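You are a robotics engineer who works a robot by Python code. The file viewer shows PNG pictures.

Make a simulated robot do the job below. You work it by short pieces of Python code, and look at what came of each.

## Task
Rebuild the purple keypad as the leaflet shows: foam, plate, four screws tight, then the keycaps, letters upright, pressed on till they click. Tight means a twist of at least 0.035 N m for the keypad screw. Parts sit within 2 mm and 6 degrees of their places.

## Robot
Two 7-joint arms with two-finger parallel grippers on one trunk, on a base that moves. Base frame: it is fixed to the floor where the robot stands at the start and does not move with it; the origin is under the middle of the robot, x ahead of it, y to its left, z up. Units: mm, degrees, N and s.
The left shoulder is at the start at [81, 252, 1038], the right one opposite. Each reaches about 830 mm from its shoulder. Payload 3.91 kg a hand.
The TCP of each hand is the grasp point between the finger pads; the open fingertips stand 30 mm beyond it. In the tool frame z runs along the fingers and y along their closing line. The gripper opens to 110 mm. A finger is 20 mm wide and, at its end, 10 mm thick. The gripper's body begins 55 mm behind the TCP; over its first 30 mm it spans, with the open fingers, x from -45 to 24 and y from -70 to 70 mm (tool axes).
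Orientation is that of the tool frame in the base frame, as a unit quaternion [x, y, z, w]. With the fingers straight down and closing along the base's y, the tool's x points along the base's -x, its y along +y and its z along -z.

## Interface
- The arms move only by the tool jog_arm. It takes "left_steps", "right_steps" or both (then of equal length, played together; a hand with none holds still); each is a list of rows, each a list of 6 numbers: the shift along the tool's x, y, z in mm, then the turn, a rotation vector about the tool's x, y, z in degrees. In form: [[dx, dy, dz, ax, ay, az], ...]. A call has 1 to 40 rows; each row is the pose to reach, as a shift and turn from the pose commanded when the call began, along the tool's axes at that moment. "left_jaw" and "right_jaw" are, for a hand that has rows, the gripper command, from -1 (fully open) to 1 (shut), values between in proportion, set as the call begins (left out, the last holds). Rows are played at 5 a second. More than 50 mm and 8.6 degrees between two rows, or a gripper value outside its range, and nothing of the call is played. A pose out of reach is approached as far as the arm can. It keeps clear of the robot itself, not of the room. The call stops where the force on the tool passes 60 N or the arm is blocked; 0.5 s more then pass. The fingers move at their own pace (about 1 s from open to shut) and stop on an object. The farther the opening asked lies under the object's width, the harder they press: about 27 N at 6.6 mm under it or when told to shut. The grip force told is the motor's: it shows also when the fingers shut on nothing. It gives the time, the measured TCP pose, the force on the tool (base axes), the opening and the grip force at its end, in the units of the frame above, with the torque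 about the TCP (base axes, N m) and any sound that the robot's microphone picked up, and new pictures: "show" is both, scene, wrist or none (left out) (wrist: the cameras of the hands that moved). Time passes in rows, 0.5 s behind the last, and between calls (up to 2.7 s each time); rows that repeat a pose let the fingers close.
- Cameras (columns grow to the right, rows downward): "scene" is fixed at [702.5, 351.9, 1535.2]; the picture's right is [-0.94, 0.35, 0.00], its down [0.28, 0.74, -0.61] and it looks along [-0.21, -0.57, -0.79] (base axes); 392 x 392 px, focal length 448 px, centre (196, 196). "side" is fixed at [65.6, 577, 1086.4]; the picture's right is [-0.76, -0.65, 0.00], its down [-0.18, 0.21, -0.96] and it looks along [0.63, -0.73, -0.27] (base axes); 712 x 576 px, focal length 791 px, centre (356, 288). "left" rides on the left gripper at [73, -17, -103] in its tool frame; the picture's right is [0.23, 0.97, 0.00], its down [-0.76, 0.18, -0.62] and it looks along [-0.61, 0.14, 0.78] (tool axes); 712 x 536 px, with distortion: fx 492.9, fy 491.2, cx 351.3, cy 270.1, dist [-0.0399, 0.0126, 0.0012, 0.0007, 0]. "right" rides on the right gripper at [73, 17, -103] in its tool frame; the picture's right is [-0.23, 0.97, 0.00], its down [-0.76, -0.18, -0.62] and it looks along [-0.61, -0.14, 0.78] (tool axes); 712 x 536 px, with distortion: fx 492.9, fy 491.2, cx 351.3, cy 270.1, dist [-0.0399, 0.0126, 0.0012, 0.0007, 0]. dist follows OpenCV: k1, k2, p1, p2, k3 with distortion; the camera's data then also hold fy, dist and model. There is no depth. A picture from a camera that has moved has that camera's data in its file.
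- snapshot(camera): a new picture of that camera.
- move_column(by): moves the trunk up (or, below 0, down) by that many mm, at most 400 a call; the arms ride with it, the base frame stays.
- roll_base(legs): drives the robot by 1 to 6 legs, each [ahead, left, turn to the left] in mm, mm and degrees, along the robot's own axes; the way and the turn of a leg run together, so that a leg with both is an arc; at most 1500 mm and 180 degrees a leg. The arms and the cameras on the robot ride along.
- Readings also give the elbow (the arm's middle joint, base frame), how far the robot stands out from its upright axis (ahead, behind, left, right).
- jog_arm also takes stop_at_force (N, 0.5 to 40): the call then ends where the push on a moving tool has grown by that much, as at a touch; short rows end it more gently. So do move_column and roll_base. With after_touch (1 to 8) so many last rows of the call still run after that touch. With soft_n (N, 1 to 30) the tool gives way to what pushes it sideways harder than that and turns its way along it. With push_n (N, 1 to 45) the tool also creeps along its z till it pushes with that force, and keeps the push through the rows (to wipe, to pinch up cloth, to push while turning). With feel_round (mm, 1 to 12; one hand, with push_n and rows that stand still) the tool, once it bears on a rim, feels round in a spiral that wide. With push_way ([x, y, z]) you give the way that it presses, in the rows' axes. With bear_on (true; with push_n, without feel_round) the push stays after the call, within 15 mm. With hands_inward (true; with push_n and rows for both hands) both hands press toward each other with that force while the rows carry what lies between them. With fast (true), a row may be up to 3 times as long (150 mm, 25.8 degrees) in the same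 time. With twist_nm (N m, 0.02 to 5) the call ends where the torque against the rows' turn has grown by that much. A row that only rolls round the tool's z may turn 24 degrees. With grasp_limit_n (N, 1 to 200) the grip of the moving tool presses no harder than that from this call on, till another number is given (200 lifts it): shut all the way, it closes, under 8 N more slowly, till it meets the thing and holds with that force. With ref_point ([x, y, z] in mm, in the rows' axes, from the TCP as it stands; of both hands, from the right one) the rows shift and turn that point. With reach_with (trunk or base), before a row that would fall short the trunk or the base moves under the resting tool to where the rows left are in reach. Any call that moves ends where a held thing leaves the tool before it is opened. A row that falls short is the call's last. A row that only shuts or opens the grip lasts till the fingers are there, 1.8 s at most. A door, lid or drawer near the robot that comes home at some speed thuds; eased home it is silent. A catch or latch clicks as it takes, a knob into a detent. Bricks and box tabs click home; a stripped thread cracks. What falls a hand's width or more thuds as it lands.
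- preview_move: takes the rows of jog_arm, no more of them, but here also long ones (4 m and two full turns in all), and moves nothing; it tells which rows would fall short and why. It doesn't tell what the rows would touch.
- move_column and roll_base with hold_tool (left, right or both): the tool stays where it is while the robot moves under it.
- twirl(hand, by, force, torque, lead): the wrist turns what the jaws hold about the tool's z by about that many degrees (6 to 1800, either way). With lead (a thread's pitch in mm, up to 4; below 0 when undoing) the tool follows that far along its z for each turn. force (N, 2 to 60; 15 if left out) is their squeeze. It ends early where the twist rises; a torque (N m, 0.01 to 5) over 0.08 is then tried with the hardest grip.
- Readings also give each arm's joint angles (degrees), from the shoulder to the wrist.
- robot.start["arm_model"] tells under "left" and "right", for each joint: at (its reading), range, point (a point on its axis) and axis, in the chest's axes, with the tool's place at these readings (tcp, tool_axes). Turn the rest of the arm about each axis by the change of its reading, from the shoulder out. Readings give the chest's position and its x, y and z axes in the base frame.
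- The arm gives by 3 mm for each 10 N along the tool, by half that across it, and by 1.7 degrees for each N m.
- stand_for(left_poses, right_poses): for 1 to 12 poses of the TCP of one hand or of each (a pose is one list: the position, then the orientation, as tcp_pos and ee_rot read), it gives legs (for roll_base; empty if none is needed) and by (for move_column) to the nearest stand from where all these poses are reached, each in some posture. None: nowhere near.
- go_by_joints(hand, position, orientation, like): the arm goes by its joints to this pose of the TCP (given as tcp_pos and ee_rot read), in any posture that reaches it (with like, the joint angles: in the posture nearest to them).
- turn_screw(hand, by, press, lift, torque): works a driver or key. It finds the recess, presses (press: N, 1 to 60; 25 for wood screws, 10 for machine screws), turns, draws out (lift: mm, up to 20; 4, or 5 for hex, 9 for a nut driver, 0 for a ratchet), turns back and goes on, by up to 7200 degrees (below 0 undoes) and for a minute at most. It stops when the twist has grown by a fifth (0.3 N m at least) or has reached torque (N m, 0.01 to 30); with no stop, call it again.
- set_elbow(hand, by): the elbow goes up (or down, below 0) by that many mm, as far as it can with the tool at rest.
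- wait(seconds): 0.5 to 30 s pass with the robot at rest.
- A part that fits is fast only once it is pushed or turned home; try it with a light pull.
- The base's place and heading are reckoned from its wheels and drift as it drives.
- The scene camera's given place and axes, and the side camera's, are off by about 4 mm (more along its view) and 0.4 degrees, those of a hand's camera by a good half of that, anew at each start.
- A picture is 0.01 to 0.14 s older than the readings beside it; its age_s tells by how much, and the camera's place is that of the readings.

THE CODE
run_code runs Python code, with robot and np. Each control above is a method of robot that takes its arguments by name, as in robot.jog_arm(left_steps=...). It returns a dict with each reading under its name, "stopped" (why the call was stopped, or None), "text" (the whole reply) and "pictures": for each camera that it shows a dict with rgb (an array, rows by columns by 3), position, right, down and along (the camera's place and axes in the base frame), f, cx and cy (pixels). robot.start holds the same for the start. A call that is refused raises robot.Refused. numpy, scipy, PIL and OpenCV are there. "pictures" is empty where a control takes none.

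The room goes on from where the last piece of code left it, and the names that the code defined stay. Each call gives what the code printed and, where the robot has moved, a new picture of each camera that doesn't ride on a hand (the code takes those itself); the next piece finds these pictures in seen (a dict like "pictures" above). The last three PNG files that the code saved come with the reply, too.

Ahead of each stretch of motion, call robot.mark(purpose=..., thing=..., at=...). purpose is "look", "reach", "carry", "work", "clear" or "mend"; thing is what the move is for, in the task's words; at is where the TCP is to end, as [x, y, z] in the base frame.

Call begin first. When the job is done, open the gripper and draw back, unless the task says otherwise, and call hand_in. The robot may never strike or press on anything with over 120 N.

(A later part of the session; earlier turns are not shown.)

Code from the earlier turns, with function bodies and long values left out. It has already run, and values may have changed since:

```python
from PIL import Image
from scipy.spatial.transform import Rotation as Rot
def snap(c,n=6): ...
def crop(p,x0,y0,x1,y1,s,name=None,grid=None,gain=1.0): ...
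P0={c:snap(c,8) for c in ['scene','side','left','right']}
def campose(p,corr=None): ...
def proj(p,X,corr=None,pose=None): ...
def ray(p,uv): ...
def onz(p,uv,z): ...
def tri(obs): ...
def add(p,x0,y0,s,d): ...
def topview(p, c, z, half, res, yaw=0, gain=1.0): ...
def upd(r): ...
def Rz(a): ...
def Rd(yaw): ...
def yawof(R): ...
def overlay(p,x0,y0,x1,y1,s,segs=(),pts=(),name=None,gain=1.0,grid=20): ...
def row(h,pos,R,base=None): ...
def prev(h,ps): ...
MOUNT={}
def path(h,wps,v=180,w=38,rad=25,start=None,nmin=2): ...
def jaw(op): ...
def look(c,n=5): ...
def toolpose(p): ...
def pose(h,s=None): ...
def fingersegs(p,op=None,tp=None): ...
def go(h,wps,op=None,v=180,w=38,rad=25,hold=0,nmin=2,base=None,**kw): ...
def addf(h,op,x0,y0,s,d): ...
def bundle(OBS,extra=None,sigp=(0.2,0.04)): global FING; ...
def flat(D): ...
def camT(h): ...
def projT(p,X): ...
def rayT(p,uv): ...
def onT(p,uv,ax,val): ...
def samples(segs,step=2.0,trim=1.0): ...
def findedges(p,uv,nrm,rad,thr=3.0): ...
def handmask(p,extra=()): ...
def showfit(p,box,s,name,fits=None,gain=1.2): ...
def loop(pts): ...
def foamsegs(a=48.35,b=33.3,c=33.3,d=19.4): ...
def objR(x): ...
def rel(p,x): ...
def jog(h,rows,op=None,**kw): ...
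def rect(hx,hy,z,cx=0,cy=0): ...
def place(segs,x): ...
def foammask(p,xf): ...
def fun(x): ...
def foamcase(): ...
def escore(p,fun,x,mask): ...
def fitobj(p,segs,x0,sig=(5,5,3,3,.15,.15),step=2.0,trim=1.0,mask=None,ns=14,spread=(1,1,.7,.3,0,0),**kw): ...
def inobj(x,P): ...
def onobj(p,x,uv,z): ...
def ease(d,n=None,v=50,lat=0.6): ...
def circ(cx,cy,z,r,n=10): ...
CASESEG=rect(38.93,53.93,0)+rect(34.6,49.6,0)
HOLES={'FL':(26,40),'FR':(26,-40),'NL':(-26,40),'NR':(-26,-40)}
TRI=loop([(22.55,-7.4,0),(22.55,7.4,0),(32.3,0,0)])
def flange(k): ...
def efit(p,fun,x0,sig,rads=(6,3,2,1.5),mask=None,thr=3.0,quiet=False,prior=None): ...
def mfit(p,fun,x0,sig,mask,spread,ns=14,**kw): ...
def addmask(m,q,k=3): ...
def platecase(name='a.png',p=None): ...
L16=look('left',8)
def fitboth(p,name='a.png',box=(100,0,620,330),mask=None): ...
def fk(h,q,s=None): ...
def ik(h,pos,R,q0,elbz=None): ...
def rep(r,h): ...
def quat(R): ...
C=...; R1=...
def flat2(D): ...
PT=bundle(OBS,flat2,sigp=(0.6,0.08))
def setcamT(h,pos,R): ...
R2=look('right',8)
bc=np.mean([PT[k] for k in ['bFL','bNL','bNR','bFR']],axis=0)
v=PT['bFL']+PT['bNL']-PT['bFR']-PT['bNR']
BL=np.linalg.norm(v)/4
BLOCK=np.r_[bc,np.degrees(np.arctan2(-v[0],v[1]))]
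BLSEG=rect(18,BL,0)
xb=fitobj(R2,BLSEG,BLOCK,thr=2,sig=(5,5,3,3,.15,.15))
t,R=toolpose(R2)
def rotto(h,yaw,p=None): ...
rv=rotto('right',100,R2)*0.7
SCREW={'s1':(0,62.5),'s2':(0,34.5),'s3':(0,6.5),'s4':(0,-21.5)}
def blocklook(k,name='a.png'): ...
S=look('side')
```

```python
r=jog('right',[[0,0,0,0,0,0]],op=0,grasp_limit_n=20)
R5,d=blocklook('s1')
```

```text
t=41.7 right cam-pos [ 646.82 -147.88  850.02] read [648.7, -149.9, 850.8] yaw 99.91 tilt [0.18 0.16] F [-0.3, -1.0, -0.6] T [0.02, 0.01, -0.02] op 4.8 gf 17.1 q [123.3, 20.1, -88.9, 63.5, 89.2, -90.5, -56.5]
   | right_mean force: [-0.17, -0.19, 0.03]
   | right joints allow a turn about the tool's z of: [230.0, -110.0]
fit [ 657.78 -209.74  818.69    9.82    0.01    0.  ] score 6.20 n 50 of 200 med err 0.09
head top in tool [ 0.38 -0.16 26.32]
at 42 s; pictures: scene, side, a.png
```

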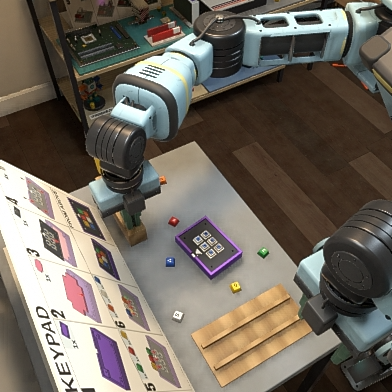

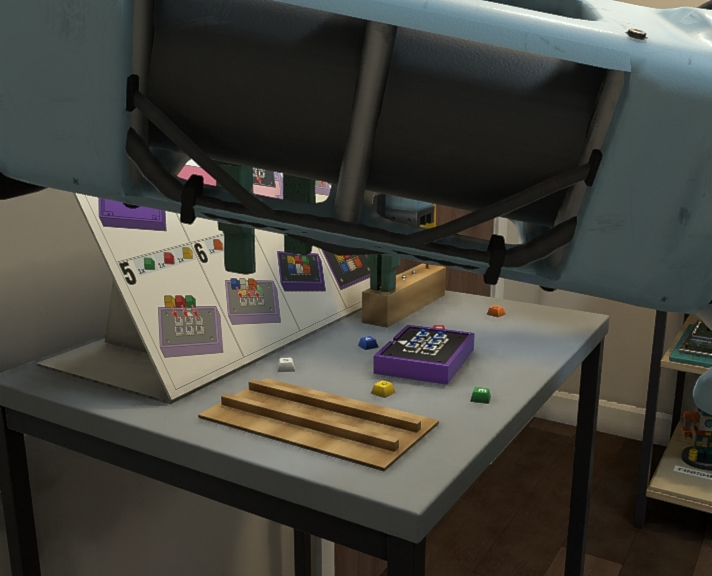

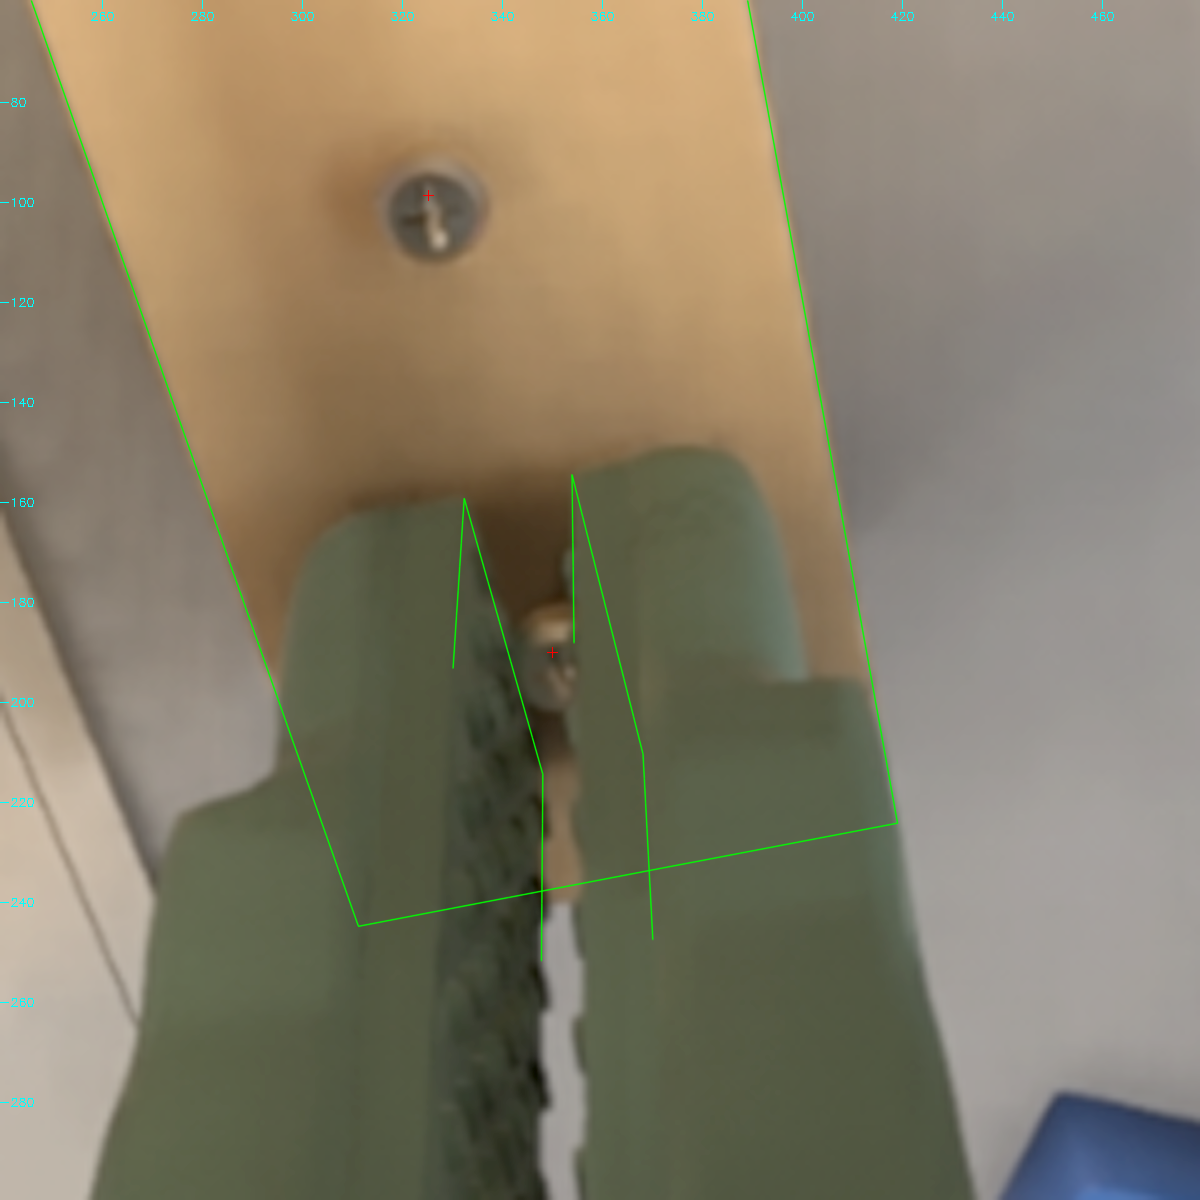

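```python
CASE=np.array([524.0,-68.0,800.2,19.0]); PIN=np.array([-0.15,0.37,-1.6,0.2])
def platepose(xc): 
    xc=np.r_[xc,0,0][:6]; return np.r_[xc[:3]+objR(xc)@PIN[:3],xc[3]+PIN[3],xc[4:6]]
def onplate(xp,xy,z=0): return objR(np.r_[xp,0,0])@np.r_[xy,z]+xp[:3]
def go2(h,pre,wps,op=None,v=150,w=38,rad=20,post=(),**kw):
    # pre: slow first steps straight up (mm); post: slow last steps straight down (mm)
    b=pose(h); P=[(b[0]+[0,0,z],b[1]) for z in pre]; st=P[-1] if P else b
    P+=path(h,wps,v,w,rad,start=st); e=P[-1]; P+=[(e[0]-[0,0,z],e[1]) for z in post]
    a={h+'_steps':[row(h,p,R,b) for p,R in P]}; a.update(kw)
    if op is not None: a[h+'_jaw']=jaw(op)
    r=upd(robot.jog_arm(**a)); rep(r,h); return r
H=onplate(platepose(CASE),HOLES['FR']); print(H)
robot.mark(purpose='carry',thing='screw',at=[H[0],H[1],832])
t,_=pose('right')
r=go2('right',[2,6],[(t[0],t[1],874,100),(H[0],H[1],866,109),(H[0],H[1],845,109)],v=120,rad=12,post=[1.5])
R6=look('right',8)
xc,xp=fitboth(R6,box=(180,60,560,340))
t,R=toolpose(R6); print('hole in tool',R.T@(onplate(xp,HOLES['FR'])-t))
overlay(R6,310,130,390,230,12,[],[onplate(xp,HOLES['FR'])]+[t+R@[-.9,0,z] for z in(26.3,36.5)],name='b.png',gain=1.8)
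S=look('side'); crop(S,380,290,460,360,14,'c.png',grid=10,gain=1.4)
```

```text
[561.45 -96.92 798.6 ]
t=44.4 right cam-pos [561.13 -96.21 844.21] read [562.8, -97.7, 844.9] yaw 108.77 tilt [-0.04  0.  ] F [0.5, 0.6, 0.1] T [0.02, 0.0, 0.03] op 4.8 gf 16.8 q [122.4, 23.6, -88.9, 86.7, 88.7, -90.5, -45.6]
   | right joints allow a turn about the tool's z of: [210.0, -120.0]
fit [522.19 -67.25 800.51  18.79   0.     0.02] score 5.85 n 221 of 468 med err 0.17
fit [521.55 -66.67 799.06  19.1    0.04   0.02] score 6.35 n 102 of 213 med err 0.34
plate in case [-0.42  0.75 -1.45] 0.3109093800640821 case in tool [-39.94  27.53  43.72 -89.99]
hole in tool [-0.83  1.72 45.19]
at 44 s; pictures: scene, side, a.png, b.png, c.png
```

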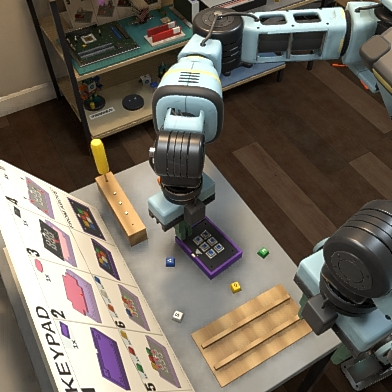

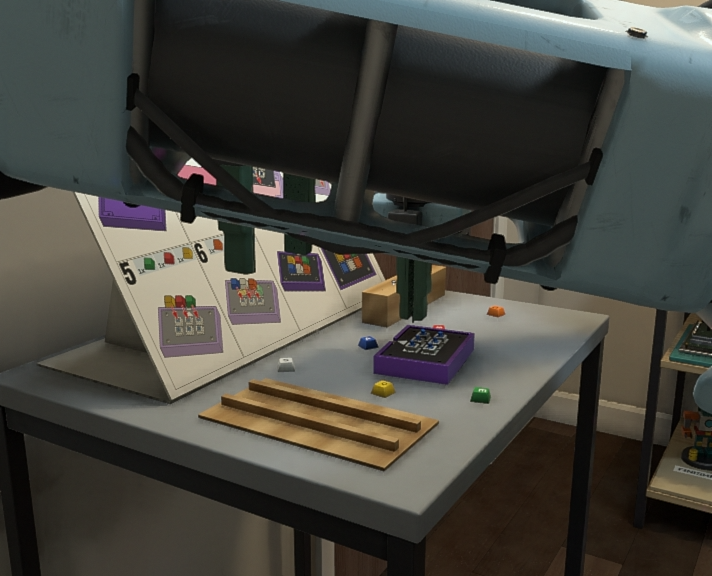

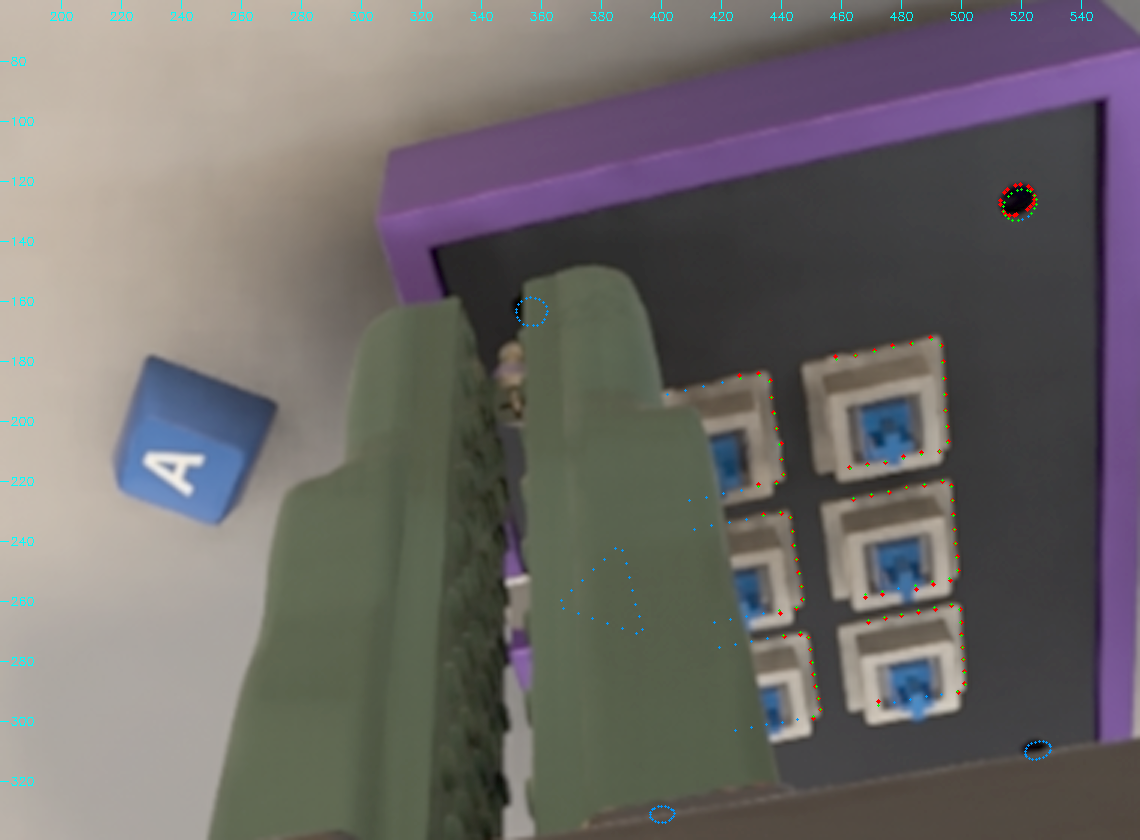

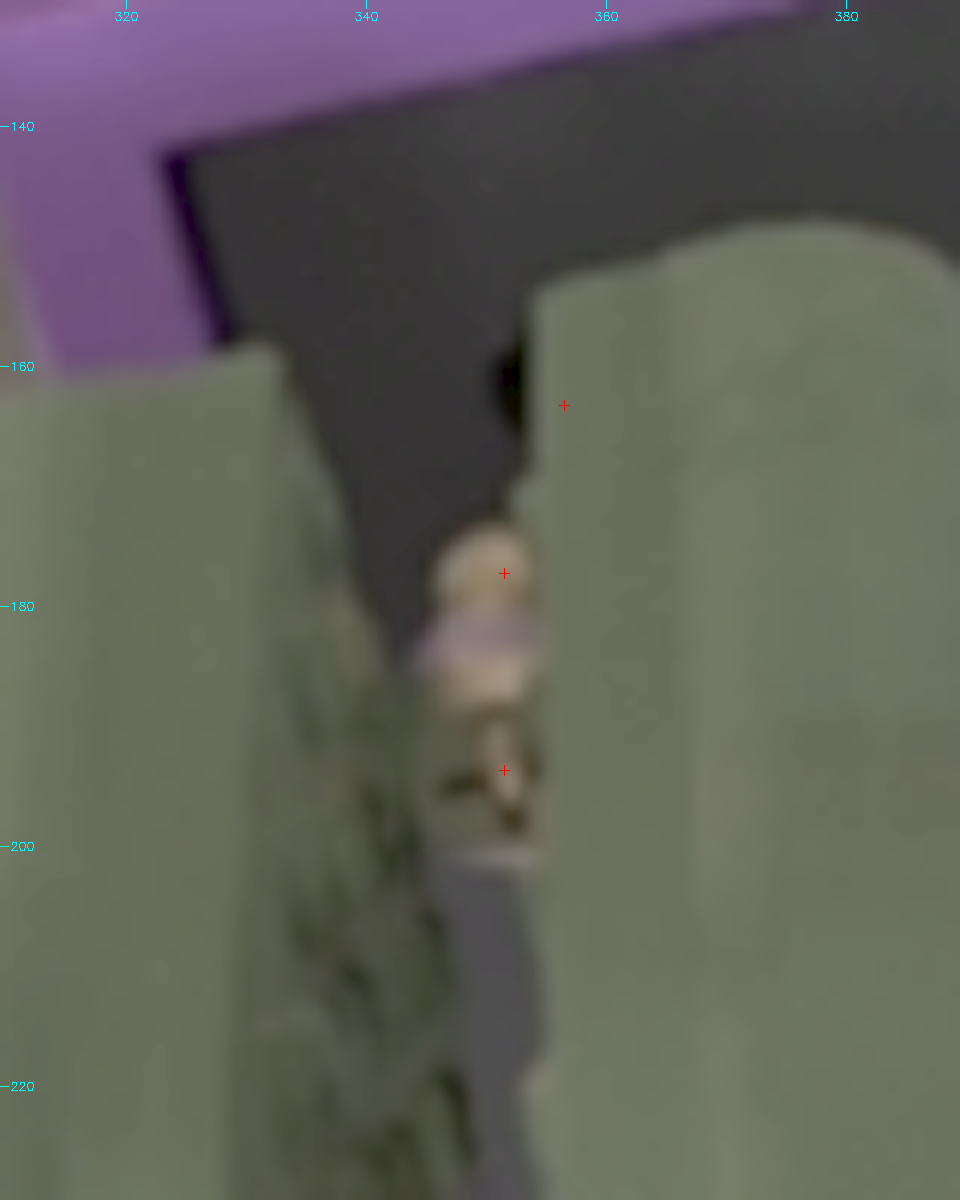

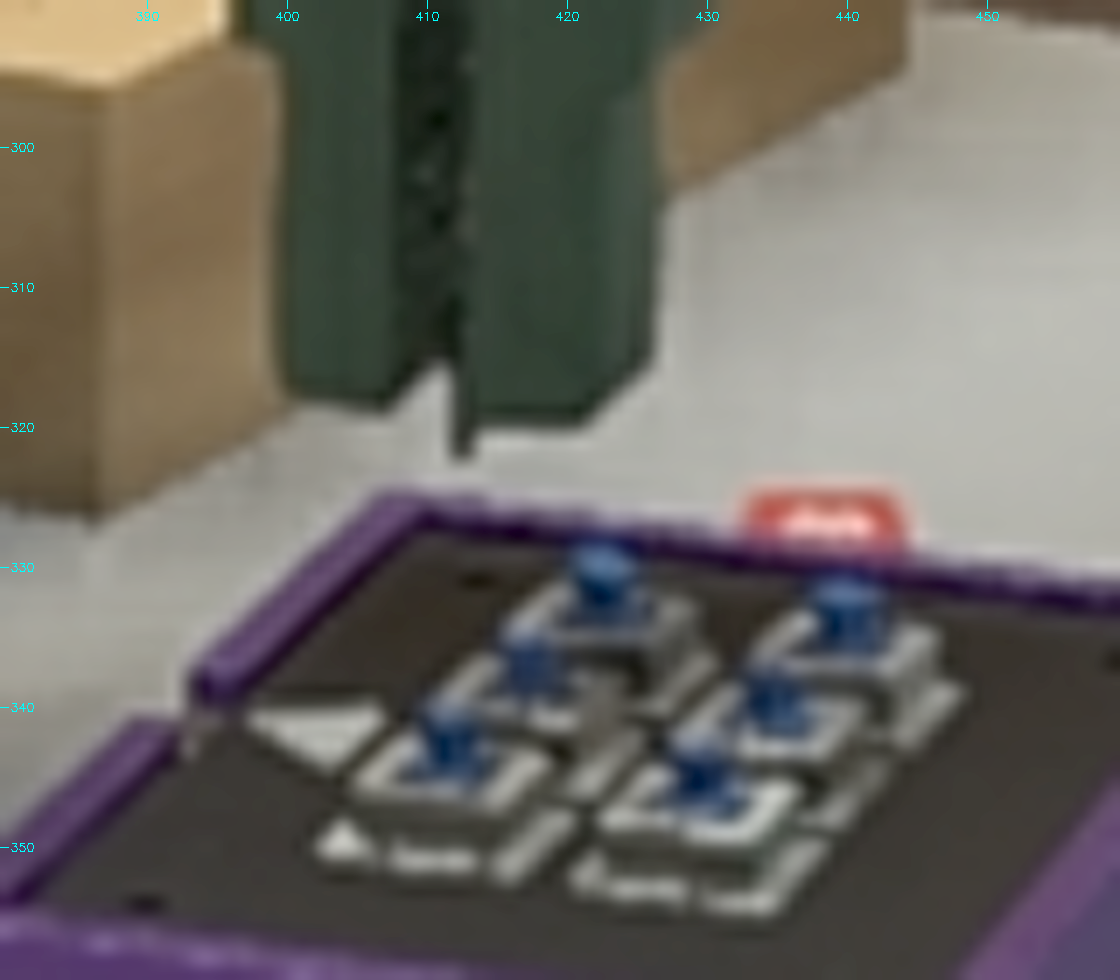

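```python
PLFLAT=TRI+sum([circ(*HOLES[k],0,1.7) for k in HOLES],[])
def fitboth(p,name='a.png',box=(100,0,620,330),mask=None,free=True):
    xc=fitobj(p,CASESEG,CASE,sig=(5,5,3,3,.15,.15),thr=1.5,step=1.5,mask=mask)
    xp=platepose(xc)
    if free:
        xp=fitobj(p,PLFLAT,xp,sig=(.3,.3,.02,.15,.01,.01),thr=2,ns=1,rads=(3,2,1.5),mask=mask,step=1)
    print('plate in case',inobj(xc,xp[:3]),round(xp[3]-xc[3],2),'case in tool',rel(p,xc))
    if name: showfit(p,box,3,name,gain=1.5)
    return xc,xp
xc,xp=fitboth(L16,None)
xc,xp=fitboth(R6,None)
t,R=toolpose(R6); print('hole in tool',R.T@(onplate(xp,HOLES['FR'])-t),'post hole',R.T@(onplate(xc,HOLES['FR'],-5.6)-t))
print('head',onT(R6,(310+497/12,130+778/12),2,26.3),'tip',[onT(R6,(310+486/12,130+568/12),2,z) for z in(35.5,36,36.5)])
overlay(R6,310,130,390,230,12,place(circ(*HOLES['FR'],0,1.7),xp)+[(t+R@a,t+R@b) for a,b in circ(-.9,-.3,36.3,1.3)+circ(-.9,-.2,28.3,2.8)],name='b.png',gain=1.8)
```

```text
fit [524.36 -68.43 801.34  19.01   0.05   0.2 ] score 5.84 n 331 of 468 med err 0.19
fit [524.01 -68.26 799.74  19.23   0.05   0.2 ] score 6.82 n 78 of 118 med err 0.19
plate in case [-0.27  0.27 -1.6 ] 0.22 case in tool [ 0.15 -0.4  30.15 -0.36]
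fit [522.19 -67.25 800.51  18.79   0.     0.02] score 5.85 n 221 of 468 med err 0.17
fit [521.98 -67.11 798.91  19.     0.     0.02] score 5.44 n 20 of 118 med err 0.07
plate in case [-0.16  0.2  -1.6 ] 0.22 case in tool [-39.94  27.53  43.72 -89.99]
hole in tool [-0.24  1.52 45.31] post hole [ 0.06  1.52 49.31]
head [-1.06 -0.24 26.3 ] tip [array([-0.12, -0.3 , 35.5 ]), array([-0.38, -0.36, 36.  ]), array([-0.63, -0.43, 36.5 ])]
at 44 s; pictures: b.png
```

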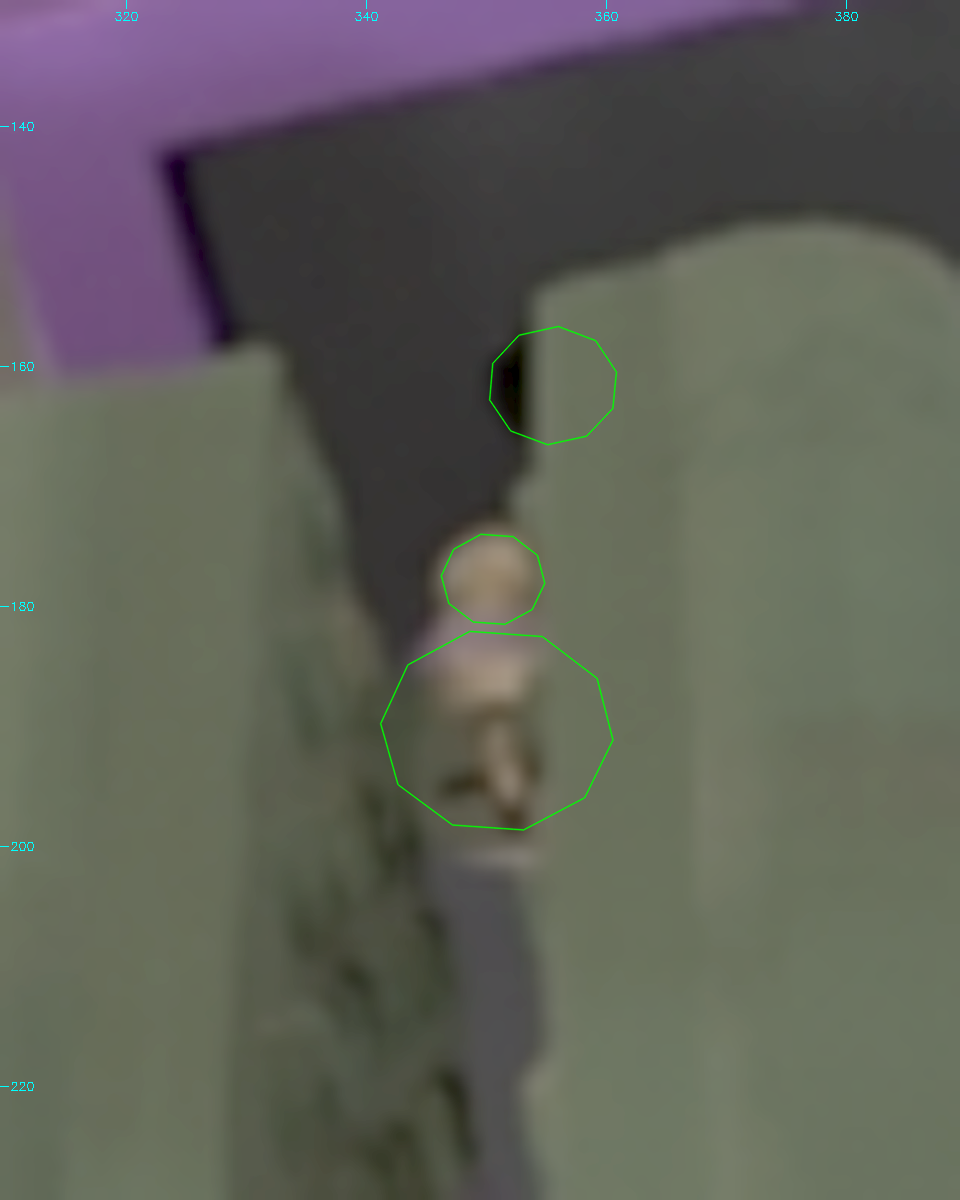

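```python
PIN=np.array([-0.22,0.24,-1.6,0.22]); CASE=np.array([522.8,-67.6,800.5,18.9])
LOG=[]
def holelook(k,tip,name='a.png',free=False):
    p=look('right',6); xc,xp=fitboth(p,None,free=free); t,R=toolpose(p); hl=R.T@(onplate(xp,HOLES[k])-t); tip=np.array(tip,float)
    print('hole in tool',hl,'hole - tip',hl-tip)
    a=overlay(p,310,130,390,230,9,place(circ(*HOLES[k],0,1.7),xp)+[(t+R@a,t+R@b) for a,b in circ(*tip,1.3)],gain=1.8)
    b=crop(p,310,130,390,230,9,gain=1.8); Image.fromarray(np.hstack([a,b])).save(name); return p,hl-tip
TIP=[-.6,-.35,36.4]
r=jog('right',ease([.3,1.6,7.5,0,0,0],n=5))
R7,d=holelook('FR',TIP)
```

```text
t=45.6 right cam-pos [560.08 -96.76 835.87] read [561.5, -97.7, 837.0] yaw 108.85 tilt [ 0.04 -0.02] F [0.5, -0.5, 0.0] T [0.03, 0.02, 0.0] op 4.8 gf 17.1 q [121.6, 23.7, -89.1, 87.1, 88.1, -89.9, -45.3]
   | right joints allow a turn about the tool's z of: [220.0, -120.0]
fit [522.8  -67.92 800.3   18.85   0.01   0.02] score 5.68 n 206 of 468 med err 0.15
plate in case [-0.22  0.24 -1.6 ] 0.22 case in tool [-39.36  25.99  35.54 -90.01]
hole in tool [ 0.3   0.06 37.19] hole - tip [0.9  0.41 0.79]
at 46 s; pictures: scene, side, a.png
```

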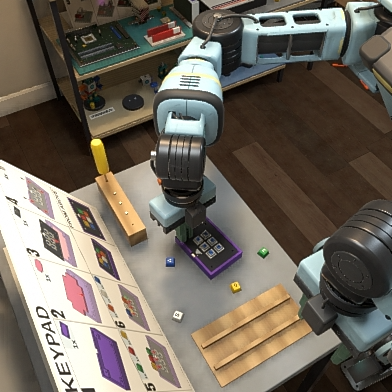

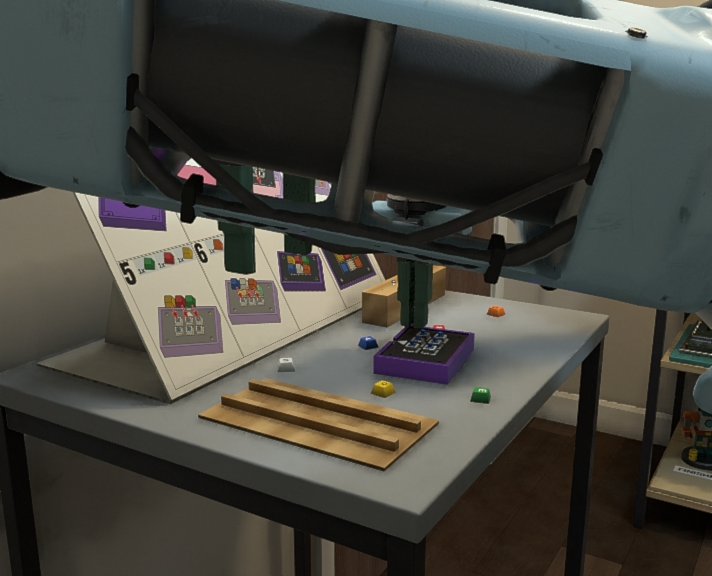

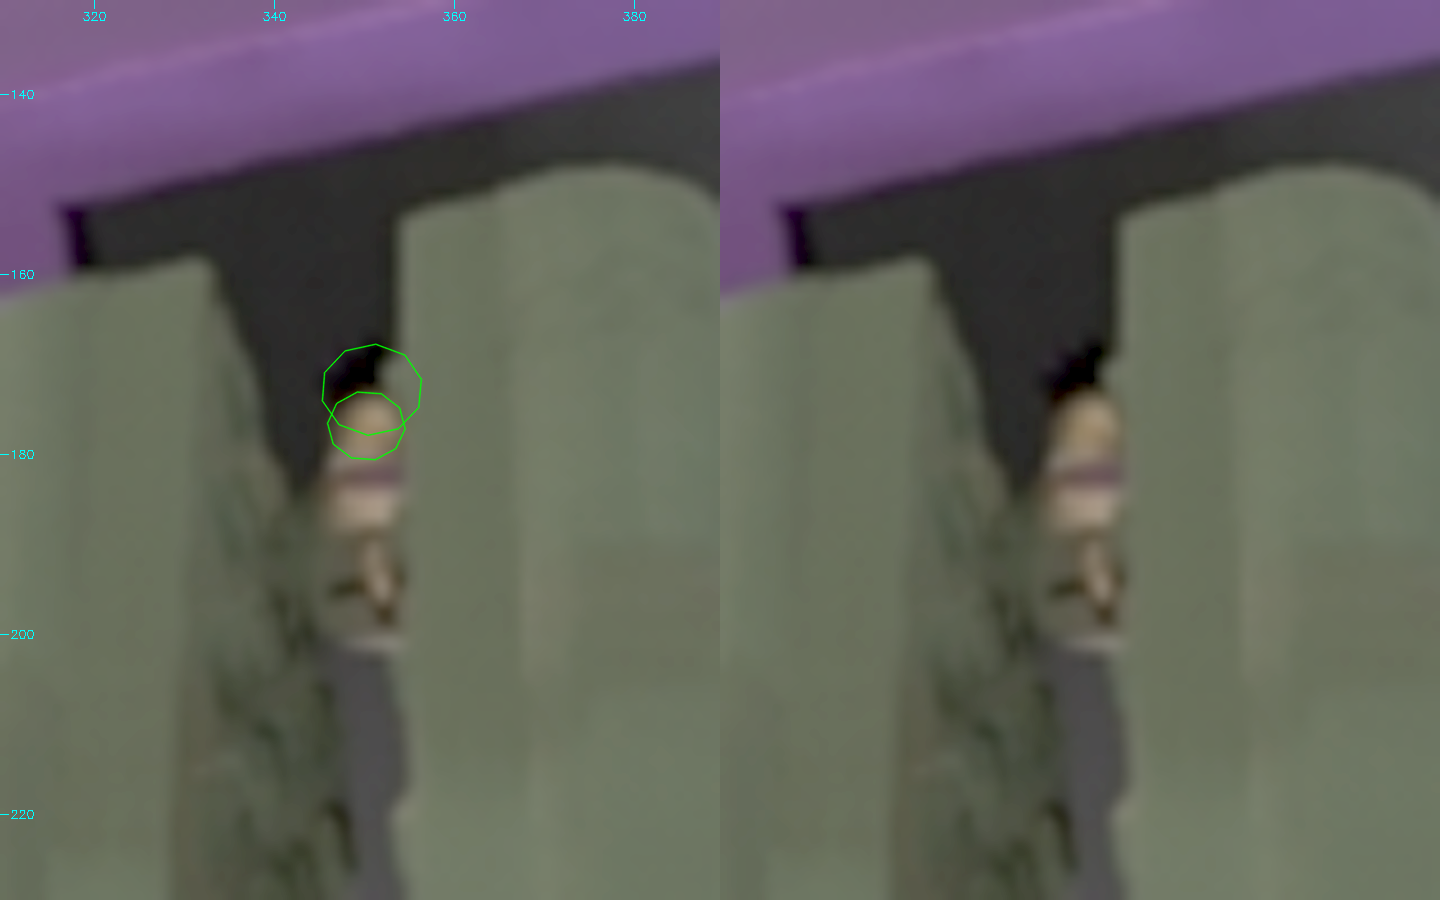

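```python
r=jog('right',[[.35,.2,0,0,0,0],[.65,.35,.2,0,0,0]]+[[.65,.35,z,0,0,0] for z in (.7,1.2,1.7,2.3,3,3.6,4.2,4.8)],stop_at_force=2)
R8,d=holelook('FR',TIP)
```

```text
t=47.8 right cam-pos [560.39 -97.5  829.  ] read [561.9, -97.7, 831.4] yaw 108.95 tilt [-0.04  0.08] F [0.2, -0.5, -0.2] T [0.01, 0.0, 0.02] op 4.8 gf 16.7 q [121.1, 23.9, -89.3, 87.3, 87.7, -89.6, -45.3]
   | right joints allow a turn about the tool's z of: [220.0, -120.0]
fit [523.63 -67.93 798.61  18.95   0.04   0.04] score 5.39 n 183 of 468 med err 0.14
plate in case [-0.22  0.24 -1.6 ] 0.22 case in tool [-39.86  25.16  30.46 -90.  ]
hole in tool [-0.2  -0.77 32.04] hole - tip [ 0.4  -0.42 -4.36]
at 48 s; pictures: scene, side, a.png
```

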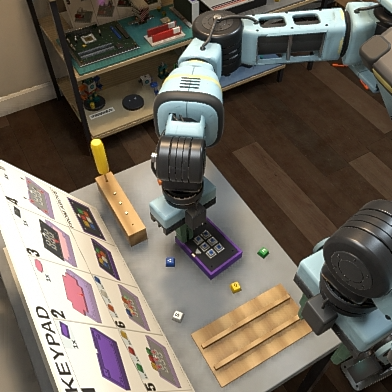

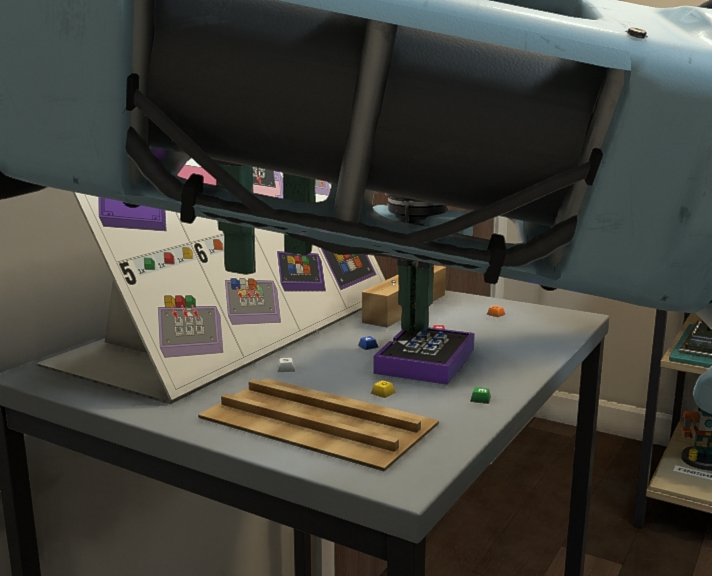

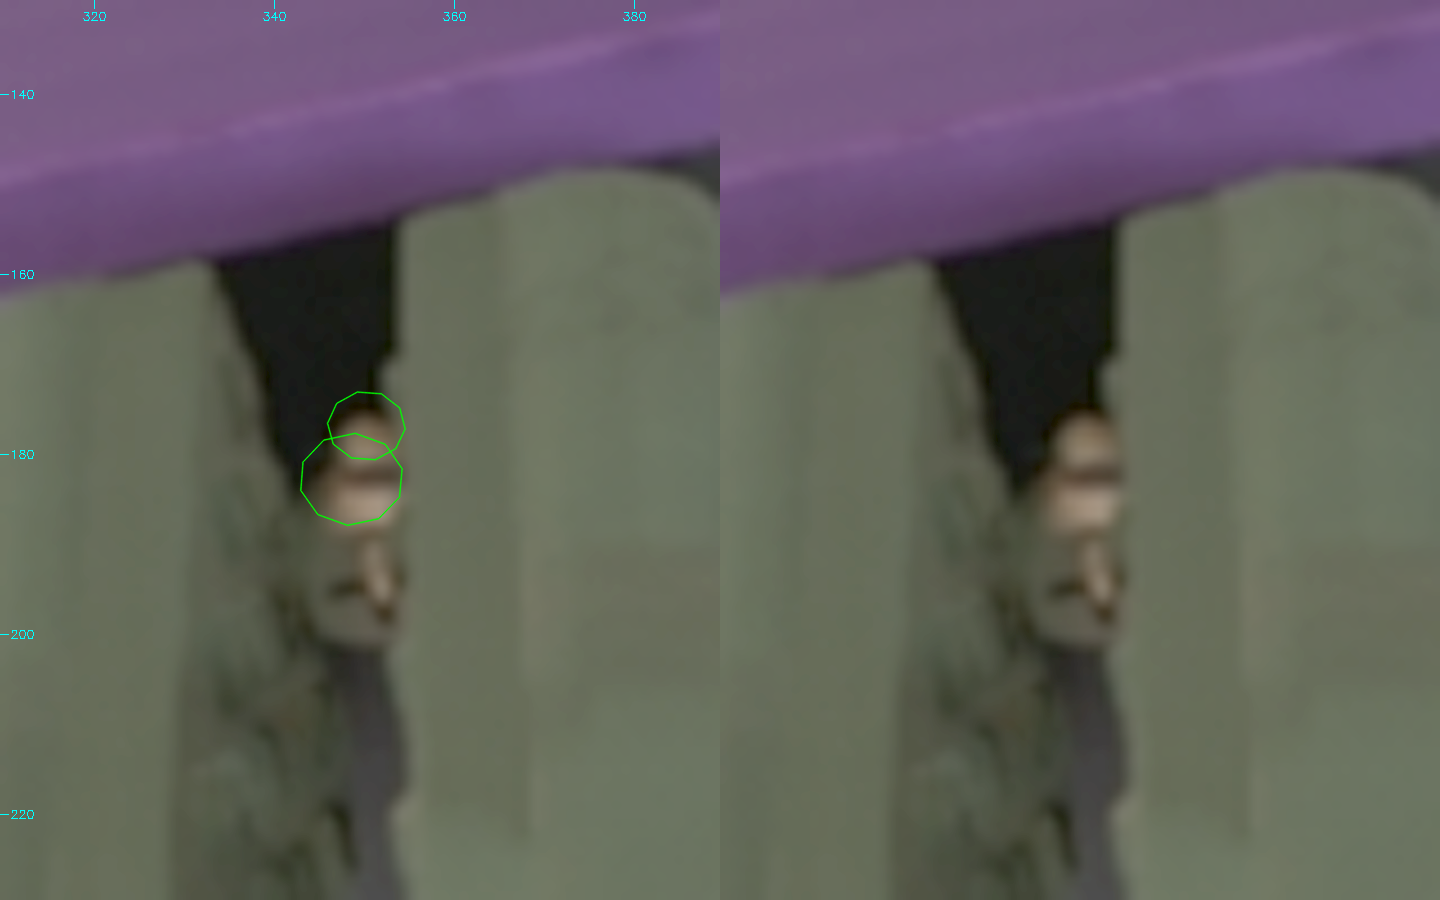

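```python
robot.mark(purpose='clear',thing='screw',at=[561,-97.5,866])
r=jog('right',[[0,0,0,0,0,0]],op=14)
R9=look('right',6); xc,xp=fitboth(R9,None,free=False)
overlay(R9,290,130,410,240,9,[],[onplate(xp,HOLES['FR'],z) for z in (0,2,4,6)],name='a.png',gain=1.8)
```

```text
t=48.4 right cam-pos [560.28 -97.41 828.9 ] read [561.8, -97.7, 831.4] yaw 108.97 tilt [-0.04  0.07] F [-0.2, 0.3, -0.2] T [-0.02, 0.03, 0.0] op 13.8 gf 0.1 q [121.1, 23.9, -89.3, 87.3, 87.6, -89.6, -45.3]
   | right_mean force: [-0.01, 0.19, 0.02]
   | right joints allow a turn about the tool's z of: [220.0, -120.0]
fit [523.45 -67.86 798.39  18.89   0.04   0.01] score 5.41 n 225 of 468 med err 0.16
plate in case [-0.22  0.24 -1.6 ] 0.22 case in tool [-39.87  25.22  30.58 -90.08]
at 48 s; pictures: scene, side, a.png
```

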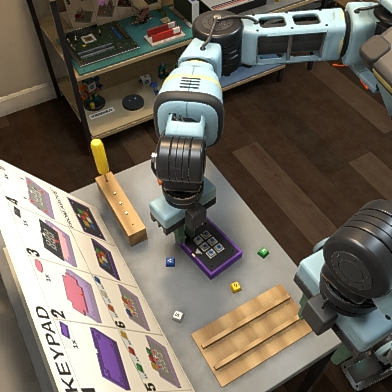

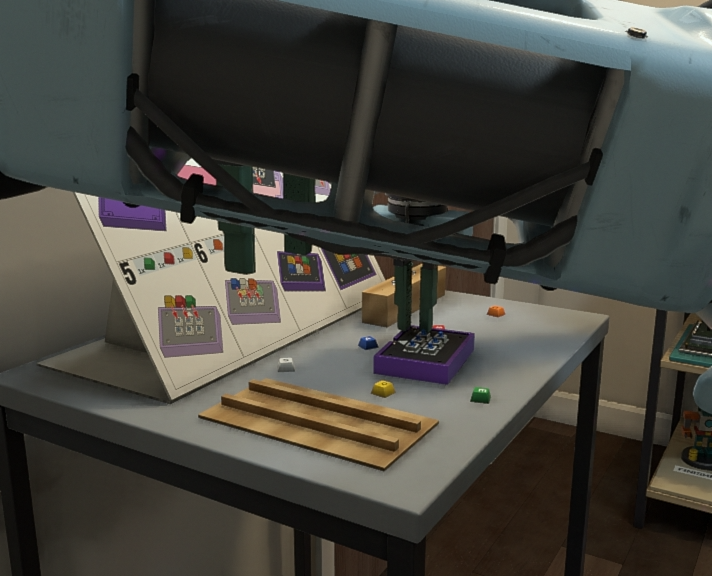

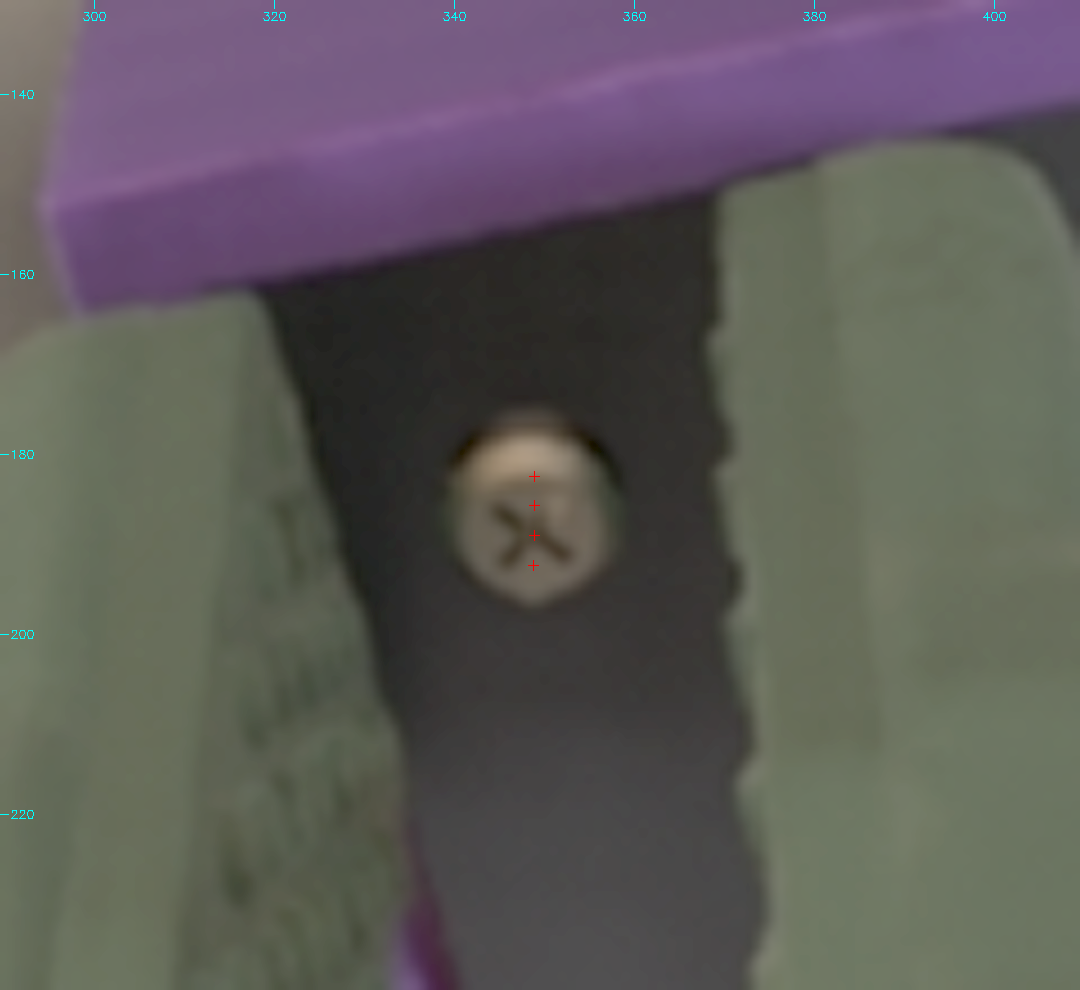

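```python
t,R=toolpose(R1); m,mR=MOUNT['right']
cube=[t+R@(m+mR@np.array([a*12.5,b*12.5,c])) for c in(-1,-26) for a,b in [(1,1),(1,-1),(-1,-1),(-1,1)]]
segs=loop(cube[:4])+loop(cube[4:])+list(zip(cube[:4],cube[4:]))
print('lowest cube point in tool',max((R.T@(c-t))[2] for c in cube))
body=[(t+R@np.array(a),t+R@np.array(b)) for a,b in rect(24,58,-55)+rect(24,58,-85)+circ(0,0,-95,36,16)]
overlay(C,120,10,240,130,10,segs+body,name='a.png',gain=1.3)
overlay(P0['side'],400,170,455,275,10,[],[PT['dtop'],PT['dtop']+[0,0,2],PT['dh']],name='b.png')
```

```text
lowest cube point in tool -95.9791253915713
at 48 s; pictures: a.png, b.png
```

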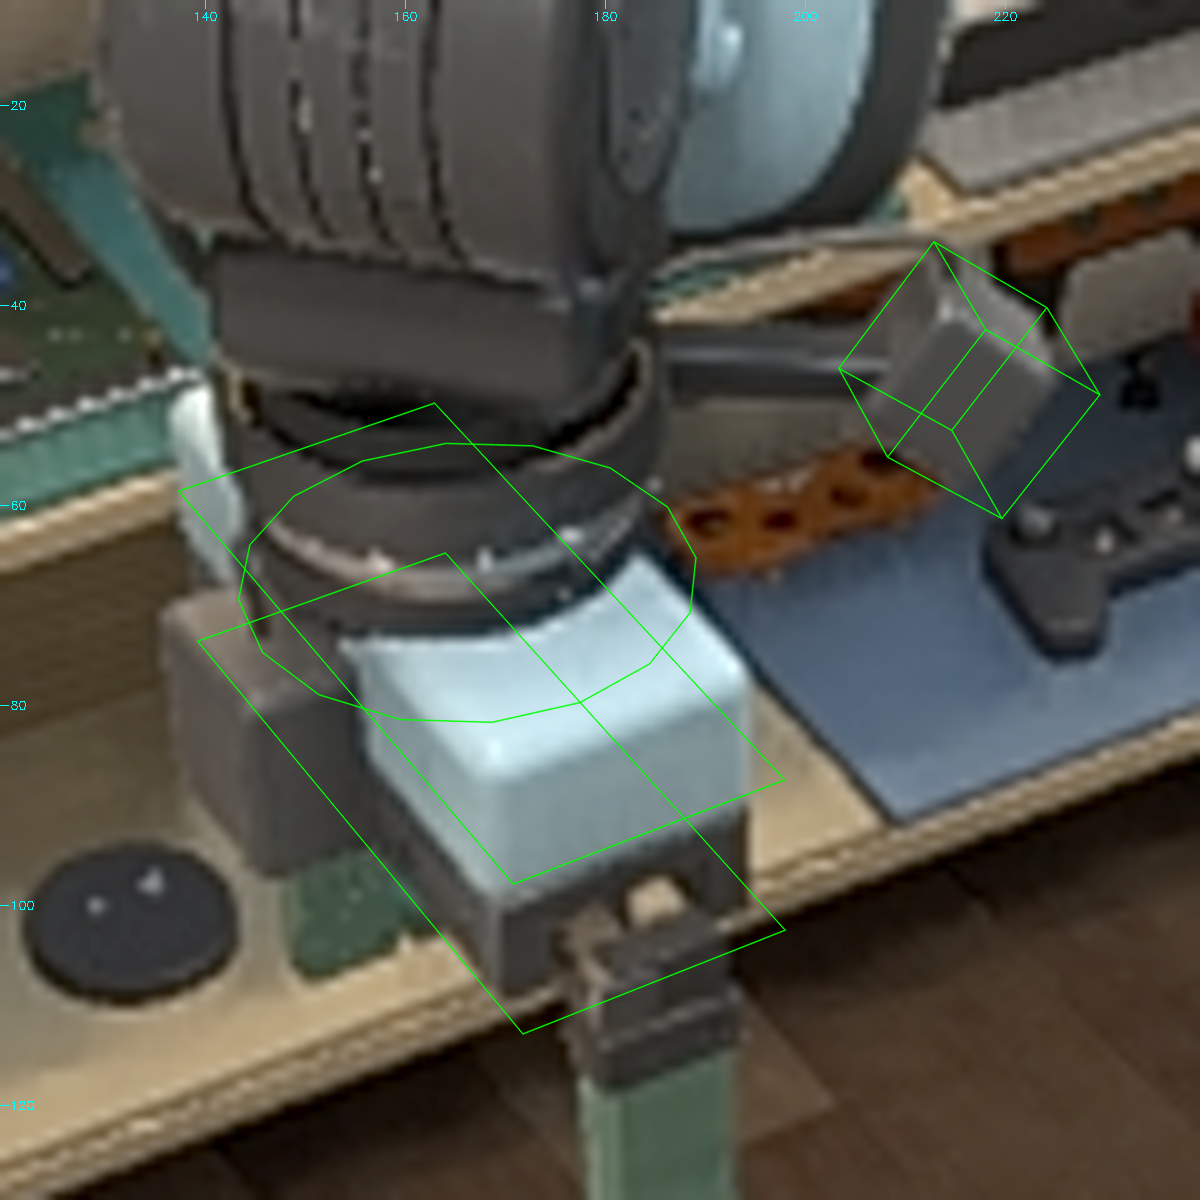

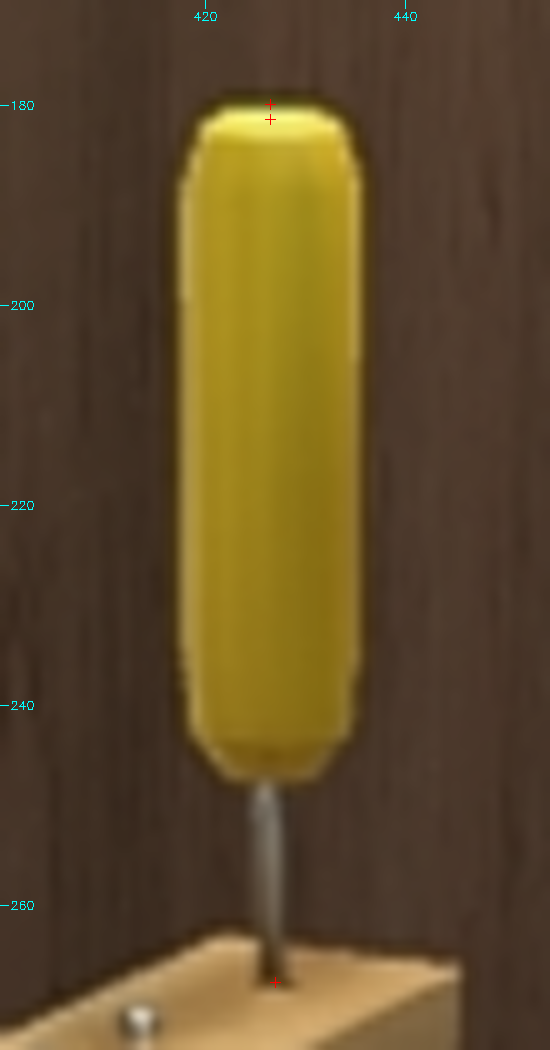

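```python
BLOCK2=np.array([658.0,-209.2,818.3,9.93]); LEFTIN=['s2','s3','s4']
def headsegs(k):
    cx,cy=SCREW[k]; a=np.radians(np.arange(0,181,30))
    far=[(cx+2.55*np.cos(u),cy+2.45*np.sin(u),4.8) for u in a[1:-1]]; near=[(cx+2.8*np.cos(u),cy-2.8*np.sin(u),3.2) for u in a]
    return list(zip(far[:-1],far[1:]))+list(zip(near[:-1],near[1:]))
def drivermask(p):
    m=handmask(p); a=onplate(BLOCK2,(0.5,-61.8),27); b=onplate(BLOCK2,(1.9,-58.4),117.5); pos,Rc=campose(p)
    X=np.array([a+(b-a)*u+14*np.array([np.cos(w),np.sin(w),0]) for u in np.linspace(0,1,12) for w in np.arange(12)*np.pi/6]); Y=(X-pos)@Rc
    k=(Y[:,2]>3)&(np.hypot(Y[:,0],Y[:,1])<2*Y[:,2])
    return addmask(m,proj(p,X[k]),5) if k.sum()>2 else m
def blocklook(k,name='a.png'):
    p=look('right',6); t,R=toolpose(p)
    xb=fitobj(p,BLSEG+sum([headsegs(j)*2 for j in LEFTIN],[]),BLOCK2,thr=2,sig=(3,3,1.5,1,.15,.15),rads=(8,5,3,1.5),spread=(1,1.5,.7,.2,0,0),ns=10,mask=drivermask(p))
    q=onplate(xb,SCREW[k],5); print('head top in tool',R.T@(q-t))
    overlay(p,240,40,480,280,4,fingersegs(p)+place(BLSEG,xb),[onplate(xb,SCREW[j],5) for j in LEFTIN],name=name,gain=1.5); return p,R.T@(q-t)
def toscrew(k,dx=0.5):
    s=onplate(BLOCK2,SCREW[k],5)-Rd(100)[:,0]*dx; t,R=pose('right')
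    robot.mark(purpose='reach',thing='screw',at=[s[0],s[1],850])
    return go2('right',[2],[(t[0],t[1],872,yawof(R)),(s[0],s[1],880,100),(s[0],s[1],864,100)],op=16,v=140,rad=14,post=[1.5])
r=toscrew('s2')
R10,d=blocklook('s2')
```

```text
t=50.8 right cam-pos [ 652.33 -176.83  863.77] read [654.0, -176.7, 865.2] yaw 100.25 tilt [ 0.38 -0.05] F [-0.6, 0.8, 0.1] T [0.0, 0.0, 0.0] op 17.1 gf 0.0 q [124.8, 22.8, -88.8, 63.2, 89.9, -91.7, -59.6]
   | right joints allow a turn about the tool's z of: [230.0, -110.0]
fit [ 658.27 -209.58  817.69    9.88    0.07    0.02] score 5.30 n 124 of 320 med err 0.31
head top in tool [-1.29  0.01 41.03]
at 51 s; pictures: scene, side, a.png
```

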